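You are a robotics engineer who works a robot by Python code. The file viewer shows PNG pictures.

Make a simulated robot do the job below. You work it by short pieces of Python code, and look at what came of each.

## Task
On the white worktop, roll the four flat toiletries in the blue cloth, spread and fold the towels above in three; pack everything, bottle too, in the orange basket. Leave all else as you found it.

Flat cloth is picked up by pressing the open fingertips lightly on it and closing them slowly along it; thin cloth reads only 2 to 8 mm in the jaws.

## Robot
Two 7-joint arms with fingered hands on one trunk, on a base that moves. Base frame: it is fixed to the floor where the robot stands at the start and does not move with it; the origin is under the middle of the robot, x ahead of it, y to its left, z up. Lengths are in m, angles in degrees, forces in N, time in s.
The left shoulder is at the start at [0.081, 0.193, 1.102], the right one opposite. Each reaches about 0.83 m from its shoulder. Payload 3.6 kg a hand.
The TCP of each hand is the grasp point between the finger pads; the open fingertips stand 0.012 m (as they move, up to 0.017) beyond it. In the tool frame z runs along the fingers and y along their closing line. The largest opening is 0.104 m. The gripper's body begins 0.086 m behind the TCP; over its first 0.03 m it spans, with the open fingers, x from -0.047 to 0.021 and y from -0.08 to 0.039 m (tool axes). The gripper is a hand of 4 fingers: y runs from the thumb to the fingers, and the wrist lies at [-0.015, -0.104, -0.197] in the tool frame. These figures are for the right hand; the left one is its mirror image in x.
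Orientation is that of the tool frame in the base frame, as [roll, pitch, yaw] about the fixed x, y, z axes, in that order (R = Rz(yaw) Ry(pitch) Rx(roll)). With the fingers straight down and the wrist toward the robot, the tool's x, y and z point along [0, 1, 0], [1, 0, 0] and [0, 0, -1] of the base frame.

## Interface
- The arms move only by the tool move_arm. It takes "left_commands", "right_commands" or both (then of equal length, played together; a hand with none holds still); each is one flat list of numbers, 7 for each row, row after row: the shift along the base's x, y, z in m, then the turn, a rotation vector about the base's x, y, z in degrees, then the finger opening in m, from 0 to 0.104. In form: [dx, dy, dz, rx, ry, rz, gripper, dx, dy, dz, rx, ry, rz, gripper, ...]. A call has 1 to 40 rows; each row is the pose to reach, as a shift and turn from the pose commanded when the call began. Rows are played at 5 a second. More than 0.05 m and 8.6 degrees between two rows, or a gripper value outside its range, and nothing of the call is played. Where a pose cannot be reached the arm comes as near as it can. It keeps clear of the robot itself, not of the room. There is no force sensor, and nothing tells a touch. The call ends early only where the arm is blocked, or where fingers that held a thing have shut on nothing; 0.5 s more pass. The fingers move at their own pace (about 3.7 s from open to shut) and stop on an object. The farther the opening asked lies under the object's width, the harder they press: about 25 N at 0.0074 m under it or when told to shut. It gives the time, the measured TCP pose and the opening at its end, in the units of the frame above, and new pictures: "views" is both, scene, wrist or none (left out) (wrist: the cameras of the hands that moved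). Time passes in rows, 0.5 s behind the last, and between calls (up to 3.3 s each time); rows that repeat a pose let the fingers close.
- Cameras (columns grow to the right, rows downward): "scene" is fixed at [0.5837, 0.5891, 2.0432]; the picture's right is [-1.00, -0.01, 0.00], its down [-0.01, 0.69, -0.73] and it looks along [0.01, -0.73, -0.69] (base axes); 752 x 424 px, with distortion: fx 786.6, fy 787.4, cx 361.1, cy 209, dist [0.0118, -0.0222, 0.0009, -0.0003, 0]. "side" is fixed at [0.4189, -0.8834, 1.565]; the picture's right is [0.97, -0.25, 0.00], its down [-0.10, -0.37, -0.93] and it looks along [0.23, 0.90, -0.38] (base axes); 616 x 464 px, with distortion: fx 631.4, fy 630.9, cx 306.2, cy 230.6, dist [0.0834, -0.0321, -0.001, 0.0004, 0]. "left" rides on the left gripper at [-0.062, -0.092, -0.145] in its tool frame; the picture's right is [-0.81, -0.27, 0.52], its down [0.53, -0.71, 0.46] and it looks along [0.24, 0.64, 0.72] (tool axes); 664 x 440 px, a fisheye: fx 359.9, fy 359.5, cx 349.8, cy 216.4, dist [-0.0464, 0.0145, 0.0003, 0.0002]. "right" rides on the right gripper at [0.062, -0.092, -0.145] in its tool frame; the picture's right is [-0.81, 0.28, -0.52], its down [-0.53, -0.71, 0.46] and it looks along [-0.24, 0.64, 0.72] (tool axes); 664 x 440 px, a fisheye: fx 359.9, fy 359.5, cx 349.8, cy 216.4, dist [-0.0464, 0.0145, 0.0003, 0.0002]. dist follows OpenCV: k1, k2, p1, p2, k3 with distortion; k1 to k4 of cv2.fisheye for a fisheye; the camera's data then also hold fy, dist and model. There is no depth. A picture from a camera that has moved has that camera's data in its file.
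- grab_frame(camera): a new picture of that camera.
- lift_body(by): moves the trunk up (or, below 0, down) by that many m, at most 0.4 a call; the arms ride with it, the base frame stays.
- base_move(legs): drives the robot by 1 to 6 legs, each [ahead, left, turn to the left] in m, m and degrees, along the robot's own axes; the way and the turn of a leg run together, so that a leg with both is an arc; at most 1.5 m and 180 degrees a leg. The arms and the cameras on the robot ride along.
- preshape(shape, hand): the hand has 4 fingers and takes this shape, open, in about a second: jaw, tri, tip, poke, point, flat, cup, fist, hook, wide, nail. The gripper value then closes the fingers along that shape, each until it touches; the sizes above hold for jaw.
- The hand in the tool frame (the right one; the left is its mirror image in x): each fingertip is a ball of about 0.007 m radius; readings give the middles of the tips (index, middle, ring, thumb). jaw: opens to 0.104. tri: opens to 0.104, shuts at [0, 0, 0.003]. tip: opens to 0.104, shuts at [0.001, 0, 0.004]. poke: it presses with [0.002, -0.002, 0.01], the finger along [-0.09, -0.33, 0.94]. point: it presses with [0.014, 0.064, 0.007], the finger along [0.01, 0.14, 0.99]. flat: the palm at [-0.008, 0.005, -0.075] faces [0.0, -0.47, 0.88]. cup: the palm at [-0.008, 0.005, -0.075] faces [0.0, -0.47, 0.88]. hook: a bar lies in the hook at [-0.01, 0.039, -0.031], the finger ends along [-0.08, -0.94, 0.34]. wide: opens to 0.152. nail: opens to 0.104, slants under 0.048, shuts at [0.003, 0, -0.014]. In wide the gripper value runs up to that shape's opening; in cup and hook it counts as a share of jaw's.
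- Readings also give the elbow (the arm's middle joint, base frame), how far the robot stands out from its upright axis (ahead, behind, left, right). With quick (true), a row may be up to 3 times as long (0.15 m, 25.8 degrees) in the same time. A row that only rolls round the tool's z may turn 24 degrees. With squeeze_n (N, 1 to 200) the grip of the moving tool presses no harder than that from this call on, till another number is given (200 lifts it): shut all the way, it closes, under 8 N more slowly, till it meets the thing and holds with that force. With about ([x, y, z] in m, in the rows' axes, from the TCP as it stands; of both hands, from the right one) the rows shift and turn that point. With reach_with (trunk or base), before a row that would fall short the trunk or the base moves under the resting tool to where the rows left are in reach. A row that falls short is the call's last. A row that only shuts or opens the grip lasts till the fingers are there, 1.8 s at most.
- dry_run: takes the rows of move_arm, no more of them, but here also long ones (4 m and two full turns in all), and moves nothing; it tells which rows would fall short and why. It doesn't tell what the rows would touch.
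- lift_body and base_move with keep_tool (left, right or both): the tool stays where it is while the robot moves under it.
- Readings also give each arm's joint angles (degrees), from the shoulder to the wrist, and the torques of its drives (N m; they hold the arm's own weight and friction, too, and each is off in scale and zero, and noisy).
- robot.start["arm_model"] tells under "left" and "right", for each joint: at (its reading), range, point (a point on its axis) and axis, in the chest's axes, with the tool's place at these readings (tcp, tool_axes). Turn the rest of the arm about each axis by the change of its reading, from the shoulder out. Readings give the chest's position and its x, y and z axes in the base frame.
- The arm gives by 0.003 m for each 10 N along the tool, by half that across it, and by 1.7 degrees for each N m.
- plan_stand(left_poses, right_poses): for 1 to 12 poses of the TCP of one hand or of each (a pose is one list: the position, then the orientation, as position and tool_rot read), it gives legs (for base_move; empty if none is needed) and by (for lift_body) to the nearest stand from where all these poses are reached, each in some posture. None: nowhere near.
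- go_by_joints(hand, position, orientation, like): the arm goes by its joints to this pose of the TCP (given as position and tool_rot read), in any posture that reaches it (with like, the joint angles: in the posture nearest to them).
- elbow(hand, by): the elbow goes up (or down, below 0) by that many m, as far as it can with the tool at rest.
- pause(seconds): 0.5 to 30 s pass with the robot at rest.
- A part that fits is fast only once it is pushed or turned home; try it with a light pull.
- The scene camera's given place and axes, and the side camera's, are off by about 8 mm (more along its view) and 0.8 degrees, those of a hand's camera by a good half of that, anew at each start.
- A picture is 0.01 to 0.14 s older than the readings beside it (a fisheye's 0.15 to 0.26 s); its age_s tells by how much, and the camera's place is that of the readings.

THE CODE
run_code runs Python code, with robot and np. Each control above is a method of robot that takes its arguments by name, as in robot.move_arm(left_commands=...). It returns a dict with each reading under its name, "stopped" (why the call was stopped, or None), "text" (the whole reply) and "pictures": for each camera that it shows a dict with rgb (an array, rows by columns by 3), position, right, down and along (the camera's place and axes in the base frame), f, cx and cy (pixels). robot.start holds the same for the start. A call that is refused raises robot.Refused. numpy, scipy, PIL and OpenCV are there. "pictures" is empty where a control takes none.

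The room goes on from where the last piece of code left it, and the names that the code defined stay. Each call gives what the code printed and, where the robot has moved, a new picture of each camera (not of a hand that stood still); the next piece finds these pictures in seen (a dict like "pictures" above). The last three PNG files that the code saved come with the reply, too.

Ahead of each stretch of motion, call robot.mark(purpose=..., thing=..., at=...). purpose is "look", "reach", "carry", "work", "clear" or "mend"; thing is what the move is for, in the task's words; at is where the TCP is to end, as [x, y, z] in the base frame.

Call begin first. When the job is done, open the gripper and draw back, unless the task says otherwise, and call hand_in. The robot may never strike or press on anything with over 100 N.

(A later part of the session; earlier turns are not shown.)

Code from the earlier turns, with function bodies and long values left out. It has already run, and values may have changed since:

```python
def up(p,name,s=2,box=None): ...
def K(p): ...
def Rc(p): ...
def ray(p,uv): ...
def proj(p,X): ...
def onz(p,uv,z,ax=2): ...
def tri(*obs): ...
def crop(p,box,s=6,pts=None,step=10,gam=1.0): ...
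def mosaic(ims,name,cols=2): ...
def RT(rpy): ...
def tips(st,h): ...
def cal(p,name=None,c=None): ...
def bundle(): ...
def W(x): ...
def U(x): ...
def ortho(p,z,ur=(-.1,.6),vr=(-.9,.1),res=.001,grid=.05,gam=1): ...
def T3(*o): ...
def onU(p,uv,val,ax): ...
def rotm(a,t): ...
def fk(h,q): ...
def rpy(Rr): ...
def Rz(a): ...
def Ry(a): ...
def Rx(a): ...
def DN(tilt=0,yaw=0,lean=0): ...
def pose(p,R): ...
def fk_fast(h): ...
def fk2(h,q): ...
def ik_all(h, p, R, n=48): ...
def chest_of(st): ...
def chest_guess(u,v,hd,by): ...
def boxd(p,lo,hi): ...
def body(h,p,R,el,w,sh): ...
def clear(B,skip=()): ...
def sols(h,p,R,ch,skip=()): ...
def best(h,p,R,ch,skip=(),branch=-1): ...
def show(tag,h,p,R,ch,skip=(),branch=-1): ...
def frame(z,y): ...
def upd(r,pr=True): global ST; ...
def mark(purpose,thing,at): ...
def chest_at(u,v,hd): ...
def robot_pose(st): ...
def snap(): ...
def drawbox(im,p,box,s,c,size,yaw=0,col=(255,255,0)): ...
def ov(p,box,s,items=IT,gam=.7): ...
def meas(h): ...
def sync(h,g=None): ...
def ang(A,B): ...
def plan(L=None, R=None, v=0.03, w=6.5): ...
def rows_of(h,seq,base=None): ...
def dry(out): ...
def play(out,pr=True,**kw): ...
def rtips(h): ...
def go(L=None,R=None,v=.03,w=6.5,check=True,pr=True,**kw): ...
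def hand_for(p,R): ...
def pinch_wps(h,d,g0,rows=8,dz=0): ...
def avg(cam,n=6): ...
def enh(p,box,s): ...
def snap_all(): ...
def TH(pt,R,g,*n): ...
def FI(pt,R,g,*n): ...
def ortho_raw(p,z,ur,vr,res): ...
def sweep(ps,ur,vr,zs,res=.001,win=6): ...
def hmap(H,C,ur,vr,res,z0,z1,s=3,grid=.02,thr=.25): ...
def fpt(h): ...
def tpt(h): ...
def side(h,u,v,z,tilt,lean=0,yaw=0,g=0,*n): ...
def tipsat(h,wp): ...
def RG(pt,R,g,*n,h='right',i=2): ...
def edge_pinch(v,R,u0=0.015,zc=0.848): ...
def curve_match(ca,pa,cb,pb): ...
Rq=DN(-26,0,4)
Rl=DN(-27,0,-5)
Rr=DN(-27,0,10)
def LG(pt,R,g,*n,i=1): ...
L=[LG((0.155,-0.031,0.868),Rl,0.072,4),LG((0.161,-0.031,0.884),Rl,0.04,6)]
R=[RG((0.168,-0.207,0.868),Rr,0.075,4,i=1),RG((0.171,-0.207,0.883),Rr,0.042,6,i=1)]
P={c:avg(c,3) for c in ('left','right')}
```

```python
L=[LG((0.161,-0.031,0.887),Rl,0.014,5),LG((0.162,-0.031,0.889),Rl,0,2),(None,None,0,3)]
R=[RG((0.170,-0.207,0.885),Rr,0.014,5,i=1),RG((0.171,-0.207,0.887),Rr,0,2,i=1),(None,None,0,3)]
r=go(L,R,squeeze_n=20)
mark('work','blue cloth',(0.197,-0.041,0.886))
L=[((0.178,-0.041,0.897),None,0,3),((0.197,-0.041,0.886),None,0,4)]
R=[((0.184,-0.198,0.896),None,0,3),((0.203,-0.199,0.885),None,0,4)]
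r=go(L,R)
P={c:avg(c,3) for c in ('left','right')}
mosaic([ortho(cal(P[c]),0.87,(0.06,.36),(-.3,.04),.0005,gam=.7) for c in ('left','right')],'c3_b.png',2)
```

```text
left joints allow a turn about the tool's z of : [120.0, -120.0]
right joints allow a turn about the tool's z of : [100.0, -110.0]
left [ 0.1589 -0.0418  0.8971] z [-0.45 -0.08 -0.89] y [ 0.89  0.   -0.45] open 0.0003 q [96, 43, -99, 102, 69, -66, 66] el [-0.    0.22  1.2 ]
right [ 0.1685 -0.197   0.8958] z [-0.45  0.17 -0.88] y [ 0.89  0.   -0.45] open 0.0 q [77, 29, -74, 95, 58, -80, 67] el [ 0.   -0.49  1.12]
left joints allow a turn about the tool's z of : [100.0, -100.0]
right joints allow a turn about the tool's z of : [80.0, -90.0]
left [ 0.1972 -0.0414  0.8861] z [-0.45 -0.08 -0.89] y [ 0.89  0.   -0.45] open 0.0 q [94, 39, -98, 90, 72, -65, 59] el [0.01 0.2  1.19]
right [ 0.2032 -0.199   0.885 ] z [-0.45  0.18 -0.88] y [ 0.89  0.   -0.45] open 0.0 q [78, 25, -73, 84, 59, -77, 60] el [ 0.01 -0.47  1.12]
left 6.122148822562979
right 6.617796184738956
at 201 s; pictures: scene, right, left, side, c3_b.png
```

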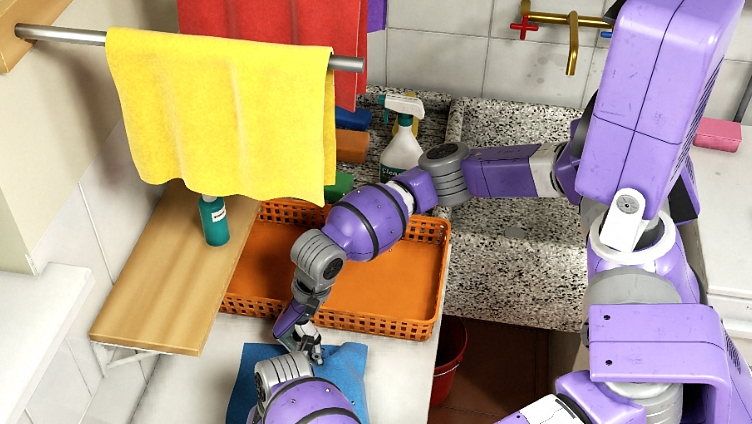

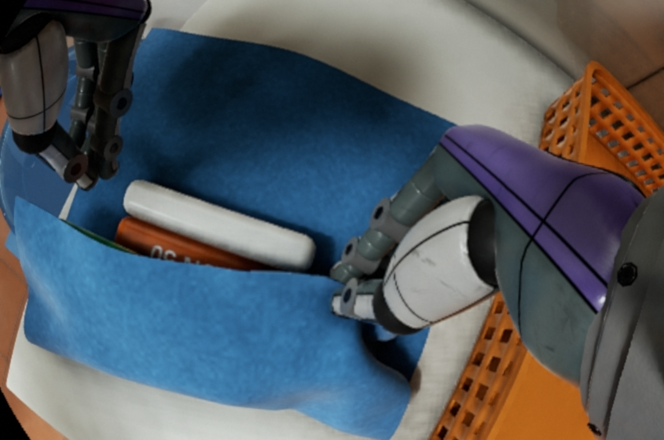

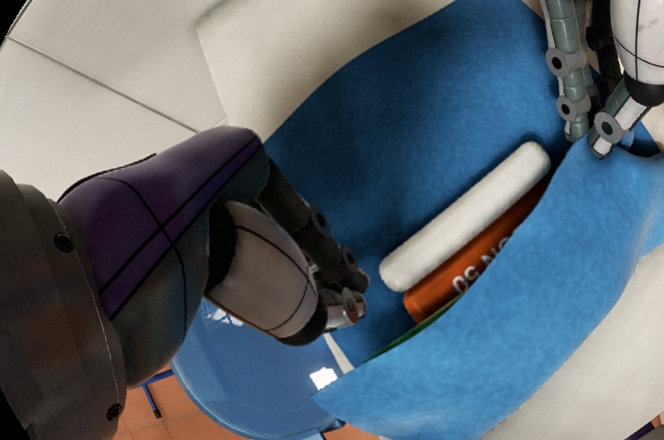

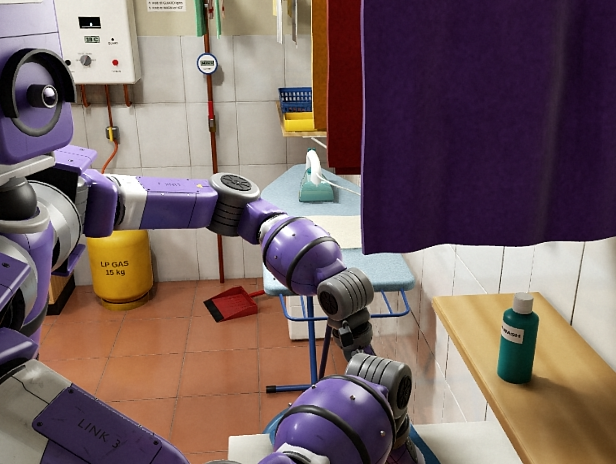

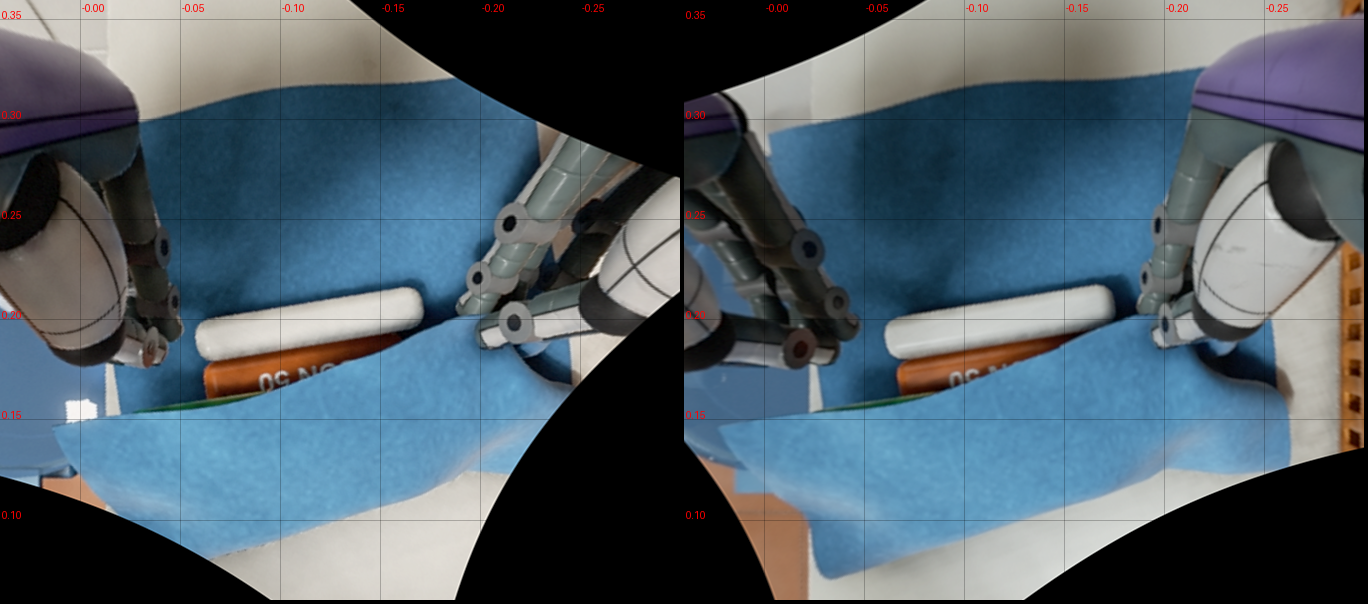

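```python
cl,cr=cal(P['left']),cal(P['right'])
mosaic([crop(P['left'],(290,280,490,440),4.5,gam=.6),crop(P['right'],(0,170,200,330),4.5,gam=.6)],'c3_c.png',2)
print(T3((cl,(311,397)),(cr,(17,197))))
print(U(cl['position']),U(cr['position']))
```

```text
(array([0.1506, 0.0022, 0.8897]), array([0.0006, 0.0006]))
[ 0.184  -0.0931  1.0592] [ 0.1912 -0.1613  1.062 ]
at 201 s; pictures: c3_c.png
```

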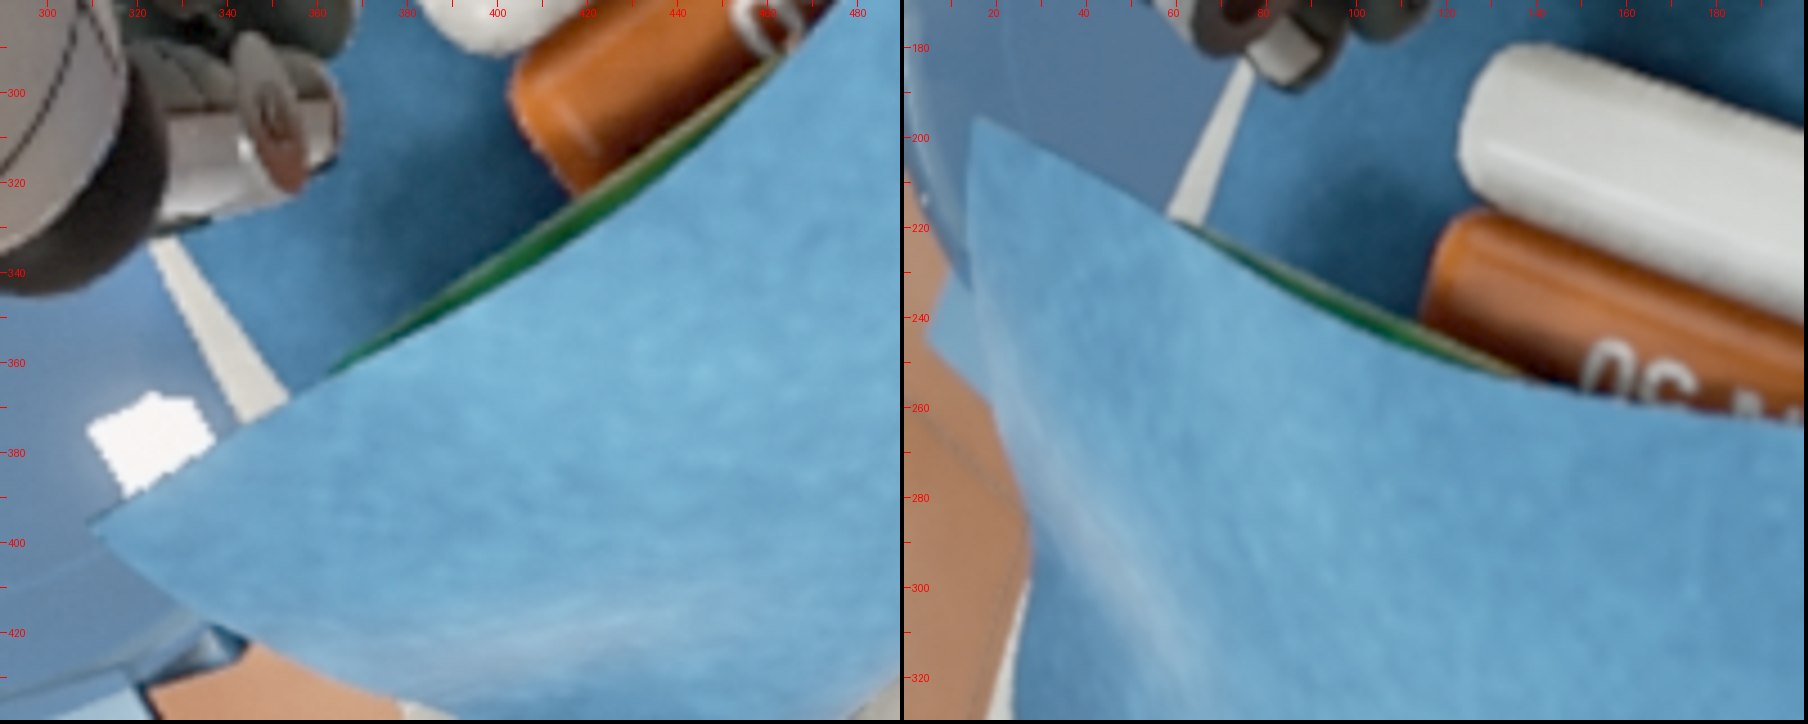

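```python
Rl=DN(-27,0,-2)
L=[LG((0.185,-0.02,0.88),Rl,0.03,4,i=0),LG((0.168,-0.012,0.877),Rl,0.04,3,i=0),LG((0.141,-0.014,0.878),Rl,0.04,4,i=0),LG((0.139,-0.018,0.889),Rl,0.02,4,i=0)]
for w in L: print(tipsat('left',w).round(3).tolist())
```

```text
[[0.185, -0.02, 0.88], [0.185, -0.003, 0.879], [0.187, 0.014, 0.882], [0.145, -0.014, 0.901]]
[[0.168, -0.012, 0.877], [0.168, 0.005, 0.876], [0.17, 0.022, 0.879], [0.119, -0.006, 0.903]]
[[0.141, -0.014, 0.878], [0.141, 0.003, 0.877], [0.143, 0.02, 0.88], [0.092, -0.008, 0.904]]
[[0.139, -0.018, 0.889], [0.139, -0.001, 0.888], [0.141, 0.016, 0.891], [0.108, -0.012, 0.906]]
at 201 s; pictures: none, as the robot has not moved
```

```python
L=[LG((0.2,-0.025,0.893),Rl,0.03,5,i=0),LG((0.168,-0.012,0.877),Rl,0.055,5,i=0),LG((0.140,-0.014,0.878),Rl,0.055,4,i=0),LG((0.138,-0.018,0.889),Rl,0.026,6,i=0)]
mark('mend','blue cloth',L[-1][0])
r=go(L,None); print(rtips('left'))
P={c:avg(c,3) for c in ('left','right')}
mosaic([crop(P['left'],(270,170,450,360),4.4,gam=.6),crop(P['right'],(0,130,200,320),4.4,gam=.6)],'c3_d.png',2)
```

```text
left joints allow a turn about the tool's z of : [150.0, -150.0]
left [ 0.1222 -0.0119  0.9007] z [-0.45 -0.04 -0.89] y [ 0.89 -0.   -0.45] open 0.0255 q [97, 50, -102, 111, 66, -68, 68] el [-0.03  0.25  1.21]
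right [ 0.203  -0.1989  0.8848] z [-0.45  0.17 -0.88] y [ 0.89  0.   -0.45] open 0.0 q [78, 25, -73, 84, 59, -77, 60] el [ 0.01 -0.47  1.12]
[[ 0.138  -0.018   0.8883]
 [ 0.1389 -0.001   0.8878]
 [ 0.1403  0.0152  0.8902]
 [ 0.1022 -0.0122  0.9072]]
left 1.9992515516611902
right 5.958196422051843
at 206 s; pictures: scene, left, side, c3_d.png
```

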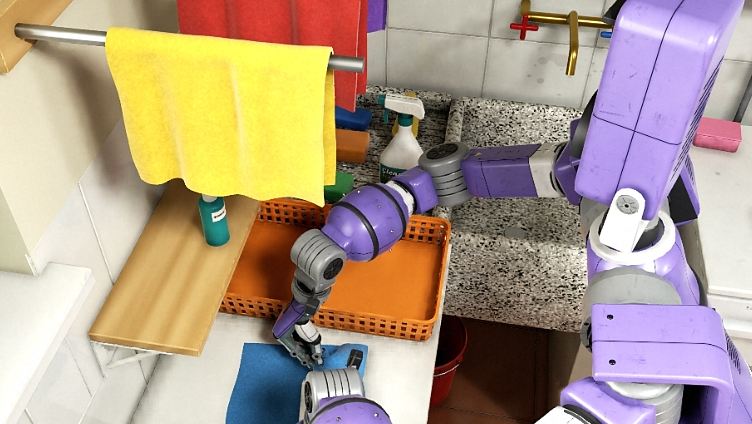

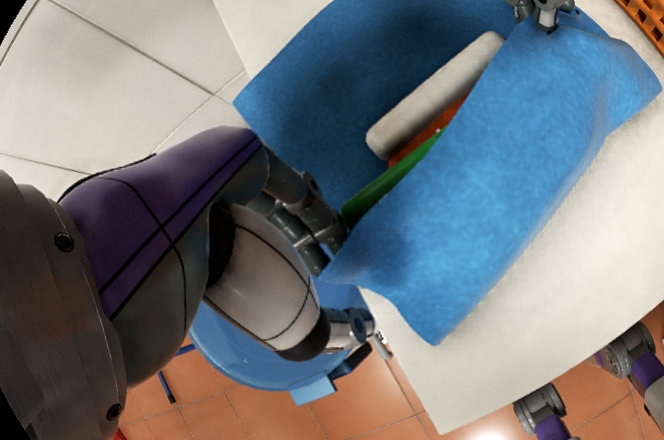

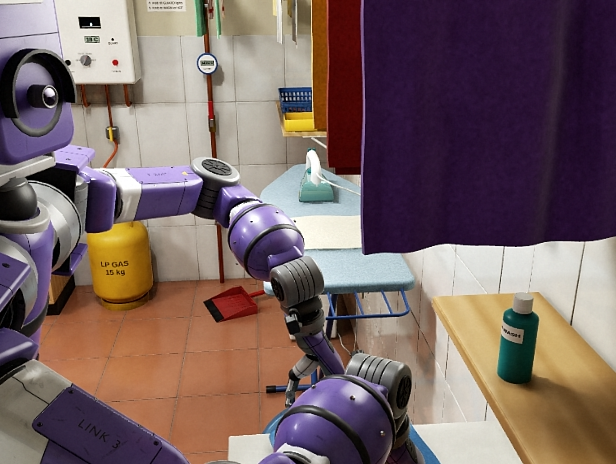

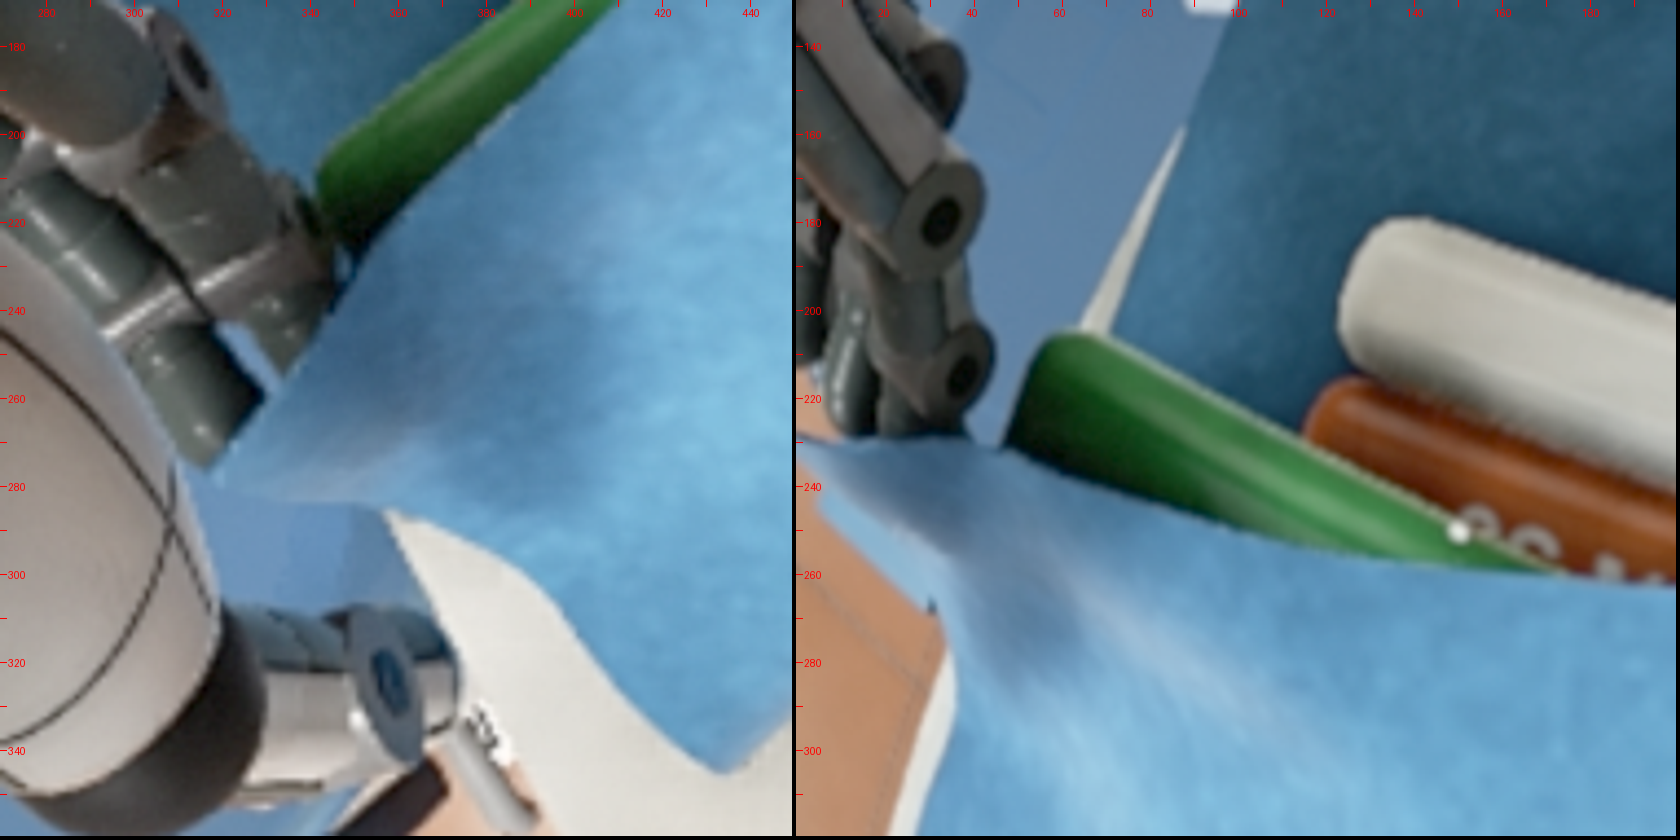

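```python
cl,cr=cal(P['left']),cal(P['right'])
curve_match(cl,[(318,277),(330,260),(342,241),(355,225),(375,203),(400,178)],cr,[(-6,227),(0,229),(20,229),(35,229),(47,232),(80,242),(110,252),(140,257),(175,260),(200,263)])
print('mark',T3((cl,(385,194)),(cr,(150,250))), 'green corner',T3((cl,(345,208)),(cr,(58,207))))
for n,c in (('l',cl),('r',cr)): print(n,proj(c,W(rtips('left'))).round(0).tolist())
for z in (.88,.89,.9): print(z,[onU(cl,q,z,2).round(3).tolist() for q in [(316,279),(355,285),(390,300),(345,237)]])
```

```text
(318, 277) [ 0.1314 -0.0033  0.904 ] 0.14 z range 0.902 0.905
(330, 260) [ 0.1355 -0.0138  0.9055] 0.13 z range 0.902 0.908
(342, 241) [ 0.1409 -0.0234  0.904 ] 0.14 z range 0.9 0.906
(355, 225) [ 0.146  -0.0313  0.8965] 0.1 z range 0.894 0.898
(375, 203) [ 0.1505 -0.0458  0.8955] 0.21 z range 0.893 0.897
(400, 178) [ 0.1556 -0.0631  0.892 ] 0.29 z range 0.89 0.894
mark (array([ 0.1685, -0.0535,  0.7959]), array([0.0136, 0.0136])) green corner (array([ 0.161 , -0.0274,  0.8809]), array([0.0002, 0.0002]))
l [[346.0, 252.0], [320.0, 265.0], [294.0, 277.0], [358.0, 322.0]]
r [[27.0, 233.0], [13.0, 218.0], [-1.0, 203.0], [-16.0, 280.0]]
0.88 [[0.134, 0.008, 0.88], [0.12, -0.011, 0.88], [0.104, -0.025, 0.88], [0.147, -0.019, 0.88]]
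0.89 [[0.133, 0.004, 0.89], [0.12, -0.014, 0.89], [0.104, -0.027, 0.89], [0.145, -0.022, 0.89]]
0.9 [[0.132, -0.0, 0.9], [0.119, -0.017, 0.9], [0.104, -0.029, 0.9], [0.143, -0.025, 0.9]]
at 206 s; pictures: none, as the robot has not moved
```

```python
r=go([LG((0.136,-0.021,0.891),Rl,0.010,4,i=0),LG((0.135,-0.022,0.892),Rl,0,2,i=0),(None,None,0,3)],None,squeeze_n=22)
mark('work','blue cloth',(0.188,-0.02,0.888))
r=go([((0.145,-0.016,0.908),None,0,2),((0.17,-0.017,0.902),None,0,3),((0.19,-0.019,0.888),None,0,3)],[None,None,((0.204,-0.2,0.882),None,0)])
P={c:avg(c,3) for c in ('left','right')}
mosaic([ortho(cal(P[c]),0.87,(0.06,.36),(-.3,.04),.0005,gam=.7) for c in ('left','right')],'c3_e.png',2)
```

```text
left joints allow a turn about the tool's z of : [140.0, -150.0]
left [ 0.1308 -0.0166  0.8979] z [-0.45 -0.04 -0.89] y [ 0.89 -0.   -0.45] open 0.0052 q [96, 49, -101, 109, 67, -68, 68] el [-0.02  0.24  1.21]
right [ 0.203  -0.199   0.8848] z [-0.45  0.17 -0.88] y [ 0.89  0.   -0.45] open 0.0 q [78, 25, -73, 84, 59, -77, 60] el [ 0.01 -0.47  1.12]
left joints allow a turn about the tool's z of : [100.0, -110.0]
right joints allow a turn about the tool's z of : [80.0, -90.0]
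left [ 0.1904 -0.0192  0.8882] z [-0.45 -0.04 -0.89] y [ 0.89 -0.   -0.45] open 0.0 q [95, 42, -99, 93, 71, -66, 58] el [0.   0.21 1.2 ]
right [ 0.2045 -0.2006  0.8821] z [-0.45  0.17 -0.88] y [ 0.89  0.   -0.45] open 0.0 q [78, 25, -73, 84, 59, -77, 60] el [ 0.01 -0.47  1.12]
left 15.146742652427893
right 8.710693912011683
at 210 s; pictures: scene, left, side, c3_e.png
```

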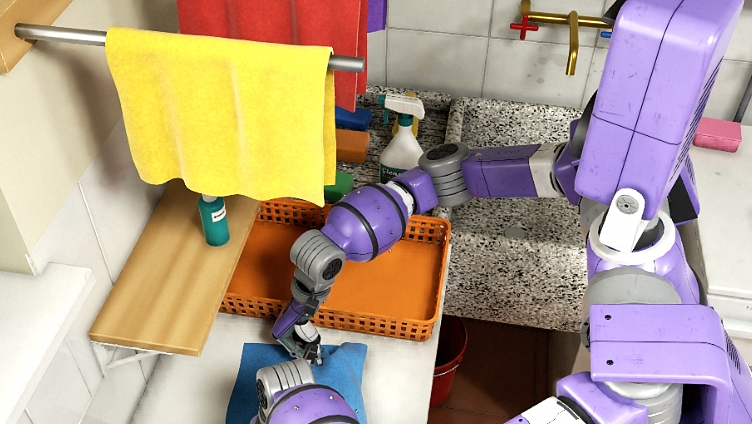

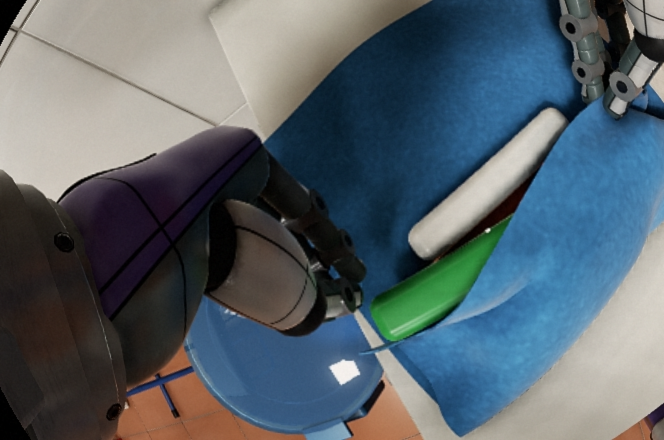

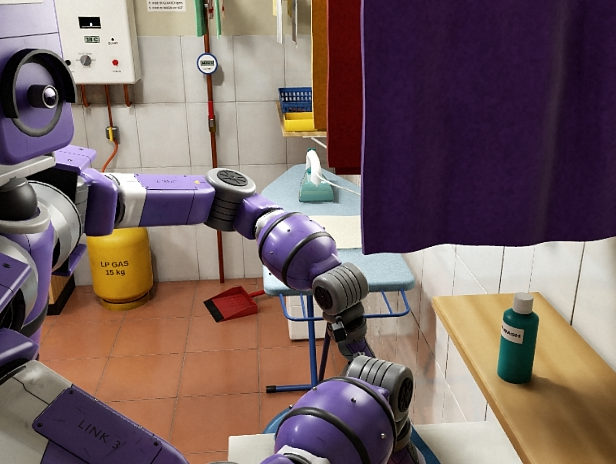

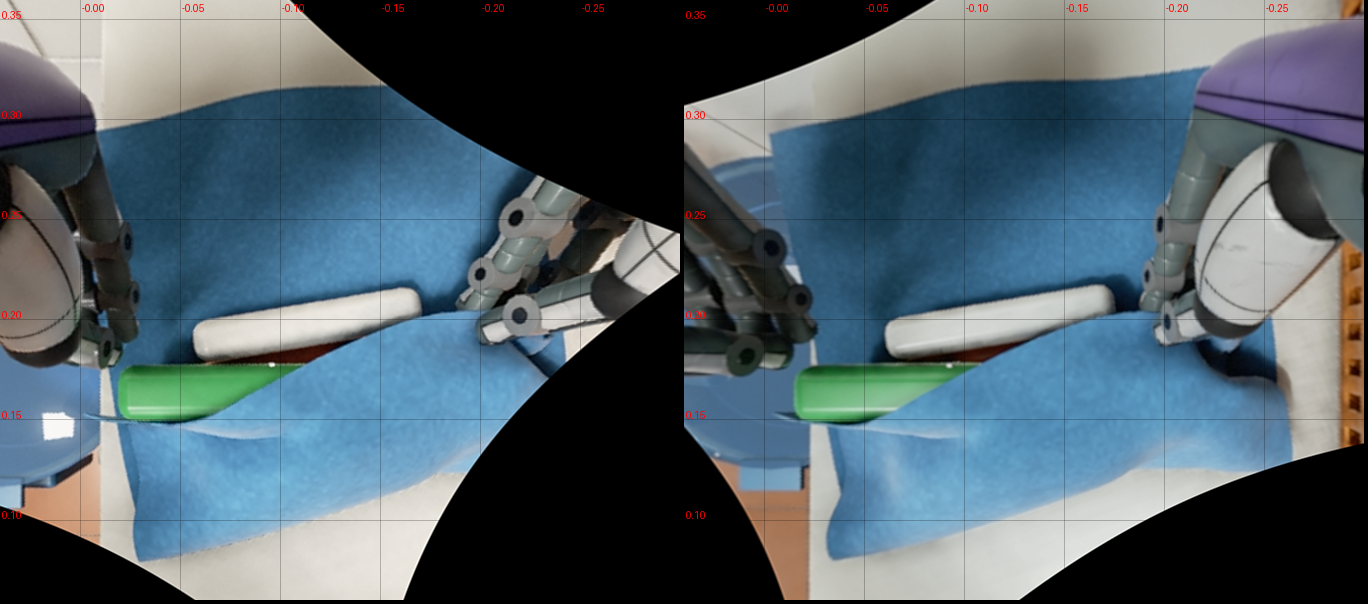

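```python
cl,cr=cal(P['left']),cal(P['right'])
mosaic([crop(P['left'],(340,190,560,440),4,gam=.6),crop(P['right'],(0,150,230,380),4,gam=.6)],'c3_f.png',2)
```

```text
at 210 s; pictures: c3_f.png
```

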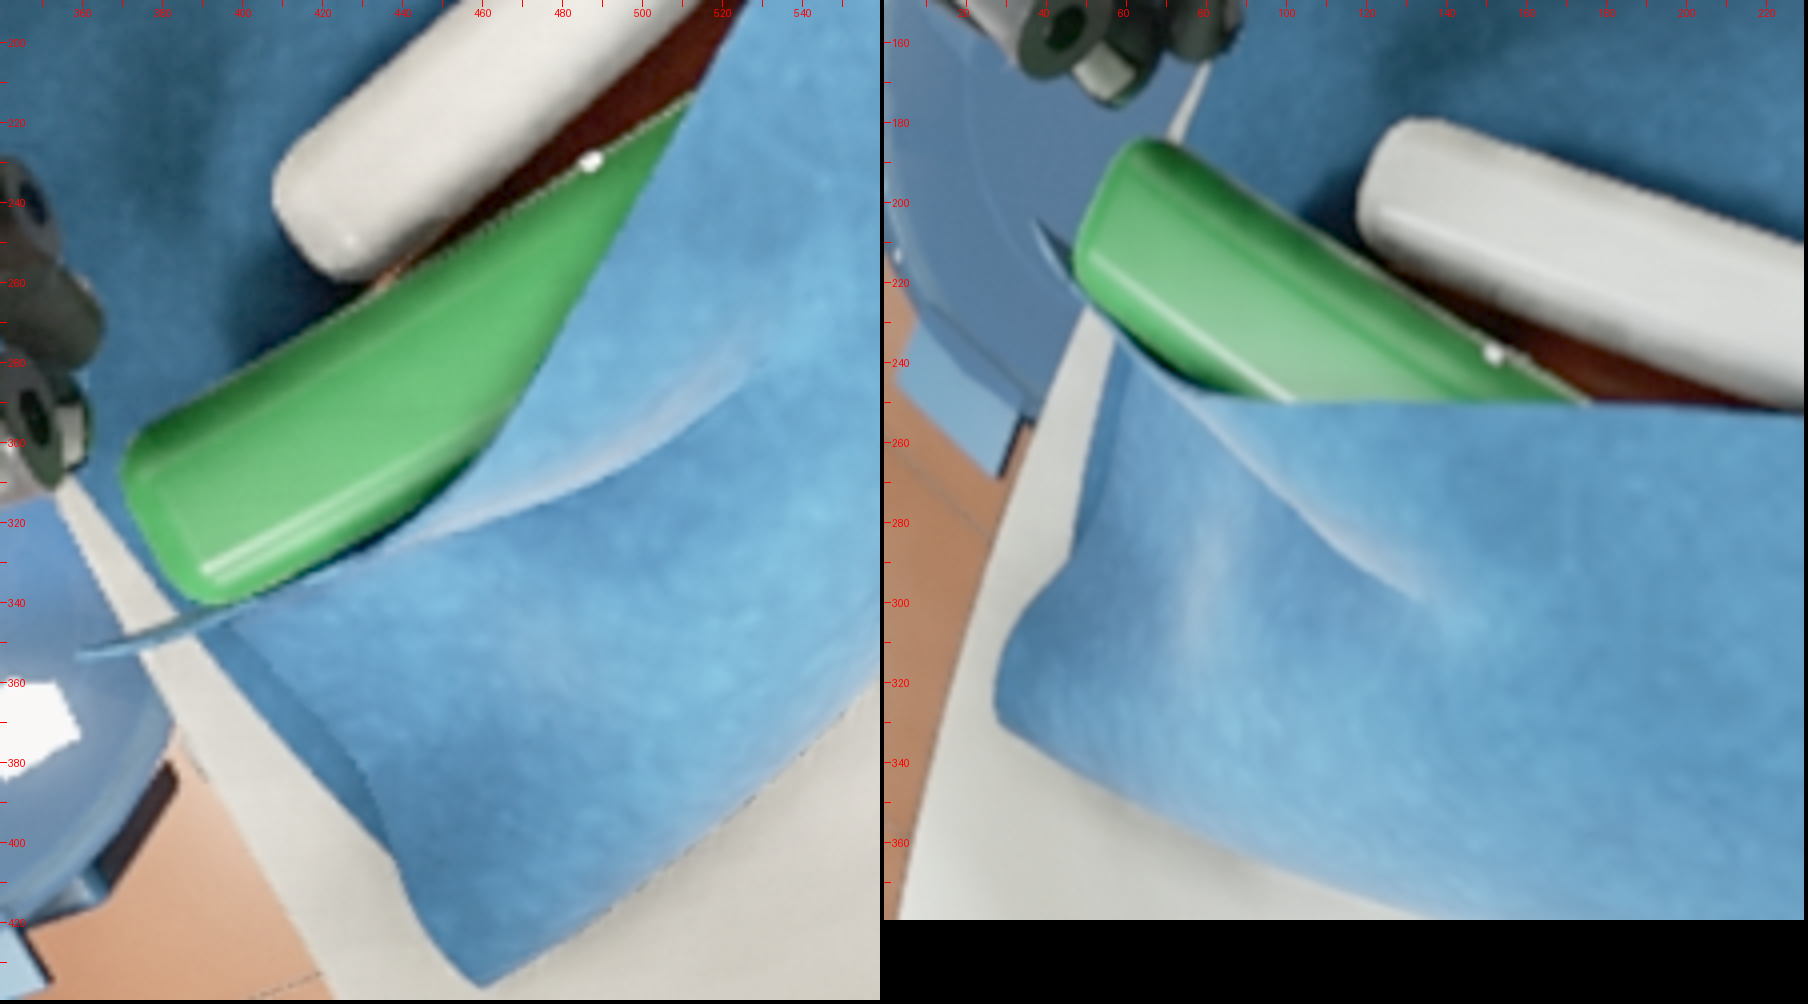

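```python
print(T3((cl,(358,353)),(cr,(37,205))), T3((cl,(487,229)),(cr,(152,238))), T3((cl,(390,332)),(cr,(52,213))), T3((cl,(460,436)),(cr,(28,329))))
curve_match(cl,[(380,350),(405,341),(430,329),(445,318),(460,302),(475,278),(490,253),(510,218)],cr,[(37,205),(46,222),(56,233),(66,242),(78,248),(100,250),(140,250),(175,250.5),(228,254)])
```

```text
(array([0.1523, 0.0014, 0.8626]), array([0.0003, 0.0003])) (array([ 0.1782, -0.0951,  0.8772]), array([0.0001, 0.0001])) (array([ 0.1571, -0.026 ,  0.8778]), array([0.0001, 0.0001])) (array([ 0.0746, -0.027 ,  0.8596]), array([0.0001, 0.0001]))
(380, 350) [ 0.1492 -0.0128  0.867 ] 0.09 z range 0.864 0.87
(405, 341) [ 0.1486 -0.0298  0.8745] 0.06 z range 0.87 0.879
(430, 329) [ 0.1444 -0.04    0.8485] 0.08 z range 0.841 0.885
(445, 318) [ 0.1498 -0.0544  0.876 ] 0.06 z range 0.871 0.898
(460, 302) [ 0.1547 -0.0658  0.887 ] 0.04 z range 0.883 0.92
(475, 278) [ 0.1608 -0.0776  0.883 ] 0.14 z range 0.879 0.887
(490, 253) [ 0.1675 -0.0899  0.884 ] 0.14 z range 0.88 0.887
(510, 218) [ 0.1767 -0.1071  0.884 ] 0.07 z range 0.88 0.887
at 210 s; pictures: none, as the robot has not moved
```

```python
curve_match(cl,[(398,347),(410,359),(422,372),(432,390),(438,405),(445,422),(453,432)],cr,[(62,238),(59,252),(55,268),(51,282),(46,291),(35,302),(29,316),(28,329)])
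print('bottom layer edge',[onU(cl,q,.842,2).round(3).tolist() for q in [(390,350),(410,373),(430,395),(437,403)]])
mosaic([crop(P['left'],(370,320,500,440),7,gam=.7),crop(P['right'],(10,210,130,340),6.5,gam=.7)],'c3_g.png',2)
Ps=avg('side',4); crop(Ps,(220,380,340,464),7,gam=.8).save('c3_h.png')
```

```text
(398, 347) [ 0.1421 -0.015   0.84  ] 3.52 z range 0.84 0.844
(410, 359) [ 0.1315 -0.0182  0.8405] 0.02 z range 0.84 0.842
(422, 372) [ 0.1206 -0.0214  0.8425] 0.14 z range 0.84 0.844
(432, 390) [ 0.1057 -0.0209  0.8405] 0.05 z range 0.84 0.842
(438, 405) [ 0.0965 -0.0213  0.8475] 0.1 z range 0.845 0.85
(445, 422) [ 0.0861 -0.0218  0.8545] 0.11 z range 0.852 0.856
(453, 432) [ 0.0778 -0.0236  0.8565] 0.05 z range 0.854 0.858
bottom layer edge [[0.143, -0.01, 0.842], [0.123, -0.014, 0.842], [0.103, -0.019, 0.842], [0.096, -0.02, 0.842]]
side 1.247380672488431
at 210 s; pictures: c3_g.png, c3_h.png
```

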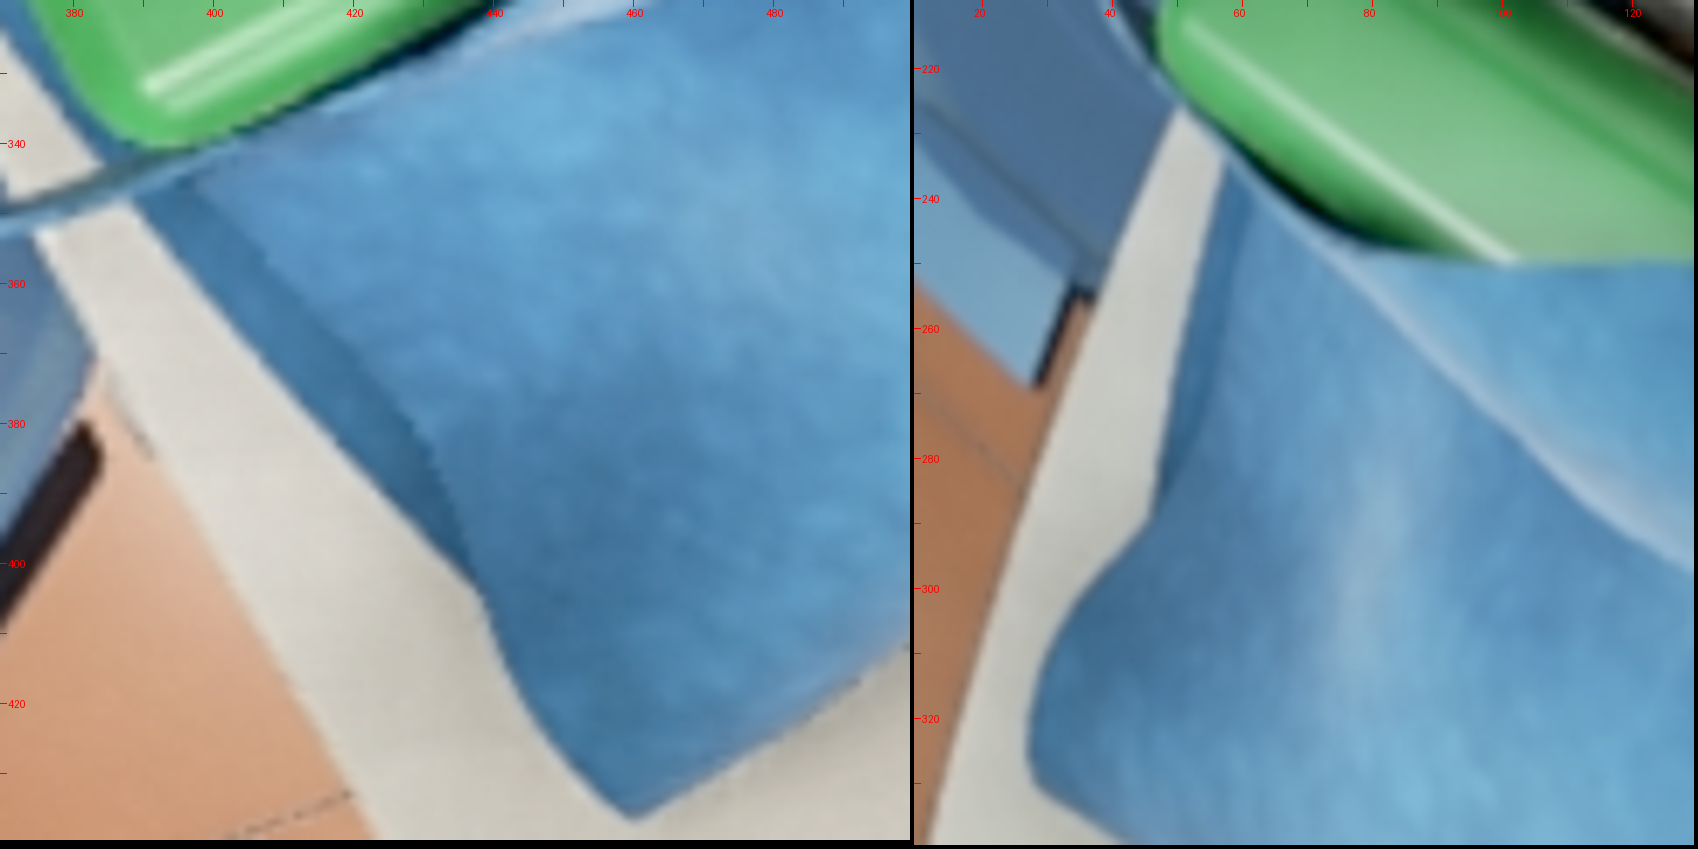

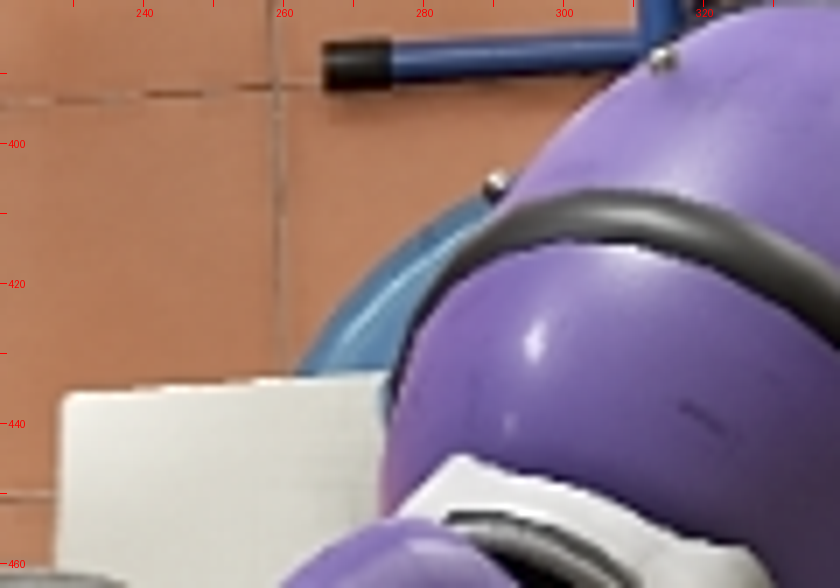

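```python
Rl=DN(0,0,-8)
L=[LG((0.185,-0.012,0.905),DN(-15,0,-5),0.018,3,i=0),LG((0.163,-0.008,0.893),Rl,0.028,3,i=0),LG((0.161,-0.009,0.859),Rl,0.028,4,i=0),LG((0.160,-0.032,0.858),Rl,0.024,5,i=0)]
for w in L: print(tipsat('left',w).round(3).tolist())
mark('mend','blue cloth',L[-1][0])
r=go(L,None); print(rtips('left'))
P={c:avg(c,3) for c in ('left','right')}
mosaic([crop(P['left'],(270,170,450,360),4.4,gam=.6),crop(P['right'],(0,130,200,340),4.2,gam=.6)],'c3_i.png',2)
```

```text
[[0.185, -0.012, 0.905], [0.184, 0.005, 0.903], [0.186, 0.022, 0.906], [0.153, -0.006, 0.914]]
[[0.163, -0.008, 0.893], [0.163, 0.009, 0.89], [0.164, 0.026, 0.892], [0.12, -0.002, 0.893]]
[[0.161, -0.009, 0.859], [0.161, 0.008, 0.856], [0.162, 0.025, 0.858], [0.118, -0.003, 0.859]]
[[0.16, -0.032, 0.858], [0.16, -0.015, 0.855], [0.161, 0.002, 0.857], [0.121, -0.026, 0.858]]
left joints allow a turn about the tool's z of : [60.0, -110.0]
left [ 0.1412 -0.0256  0.8616] z [-0.   -0.14 -0.99] y [ 1.  0. -0.] open 0.0235 q [82, 55, -101, 121, 19, -58, 94] el [-0.07  0.26  1.16]
right [ 0.2044 -0.2005  0.8821] z [-0.45  0.17 -0.88] y [ 0.89  0.   -0.45] open 0.0 q [78, 25, -73, 84, 59, -77, 60] el [ 0.01 -0.47  1.12]
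[[ 0.1602 -0.0315  0.859 ]
 [ 0.1602 -0.0142  0.8556]
 [ 0.1615  0.0021  0.8576]
 [ 0.1212 -0.0258  0.8584]]
left 3.143560606060606
right 10.015822380430814
at 214 s; pictures: scene, left, side, c3_i.png
```

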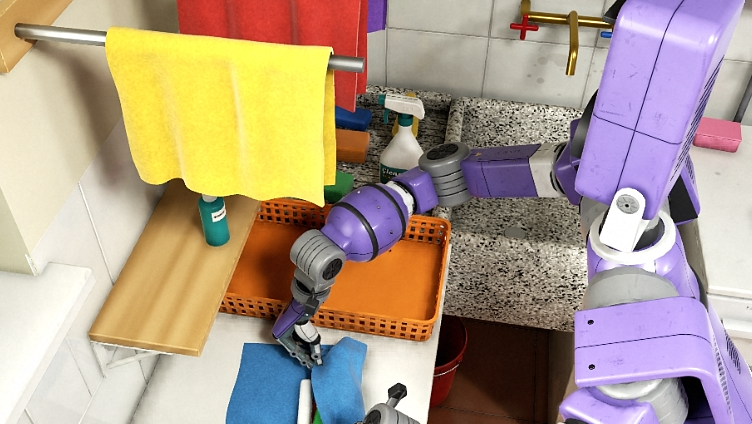

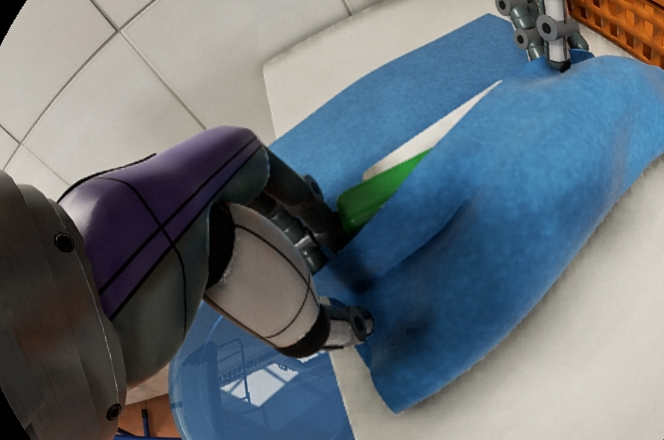

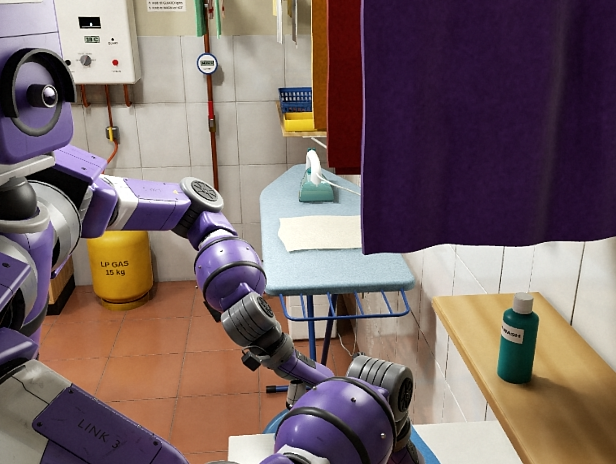

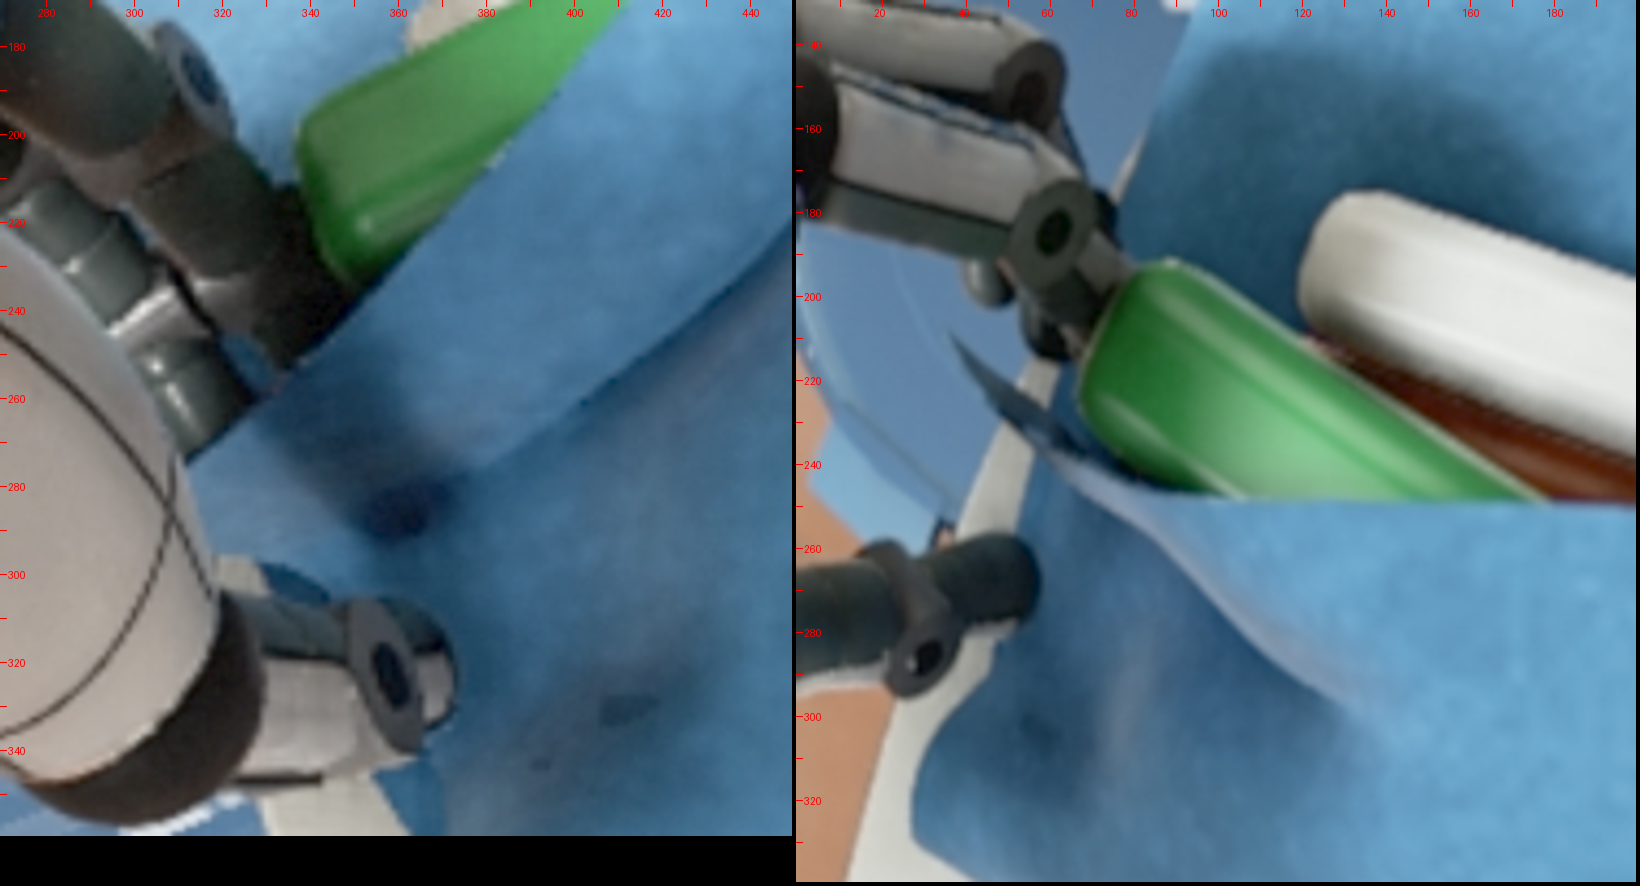

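```python
r=go([LG((0.154,-0.032,0.858),Rl,0.0,4,i=0),(None,None,0,4)],None,squeeze_n=25); print(rtips('left'))
mark('work','blue cloth',(0.15,-0.026,0.9))
r=go([((0.143,-0.024,0.885),None,0,3),((0.152,-0.024,0.906),DN(-10,0,-6),0,3)],None)
P={c:avg(c,3) for c in ('left','right')}
mosaic([crop(P['left'],(270,170,450,400),3.6,gam=.6),crop(P['right'],(0,130,200,340),4,gam=.6)],'c3_j.png',2)
```

```text
left joints allow a turn about the tool's z of : [60.0, -110.0]
left [ 0.1477 -0.0256  0.8613] z [-0.   -0.14 -0.99] y [ 1.  0. -0.] open 0.0032 q [82, 55, -101, 119, 20, -57, 93] el [-0.06  0.26  1.16]
right [ 0.2044 -0.2006  0.8821] z [-0.45  0.17 -0.88] y [ 0.89  0.   -0.45] open 0.0 q [78, 25, -73, 84, 59, -77, 60] el [ 0.01 -0.47  1.12]
[[ 0.1574 -0.0305  0.8581]
 [ 0.1538 -0.0149  0.8586]
 [ 0.1518  0.002   0.8567]
 [ 0.1426 -0.0271  0.8597]]
left joints allow a turn about the tool's z of : [40.0, -120.0]
left [ 0.1521 -0.0248  0.9056] z [-0.18 -0.11 -0.98] y [ 0.98 -0.   -0.18] open 0.0006 q [93, 53, -100, 118, 45, -62, 81] el [-0.04  0.26  1.2 ]
right [ 0.2044 -0.2006  0.882 ] z [-0.45  0.17 -0.88] y [ 0.89  0.   -0.45] open 0.0 q [77, 25, -73, 84, 59, -77, 60] el [ 0.01 -0.47  1.12]
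left 6.745926889375685
right 1.070785414384812
at 219 s; pictures: scene, left, side, c3_j.png
```

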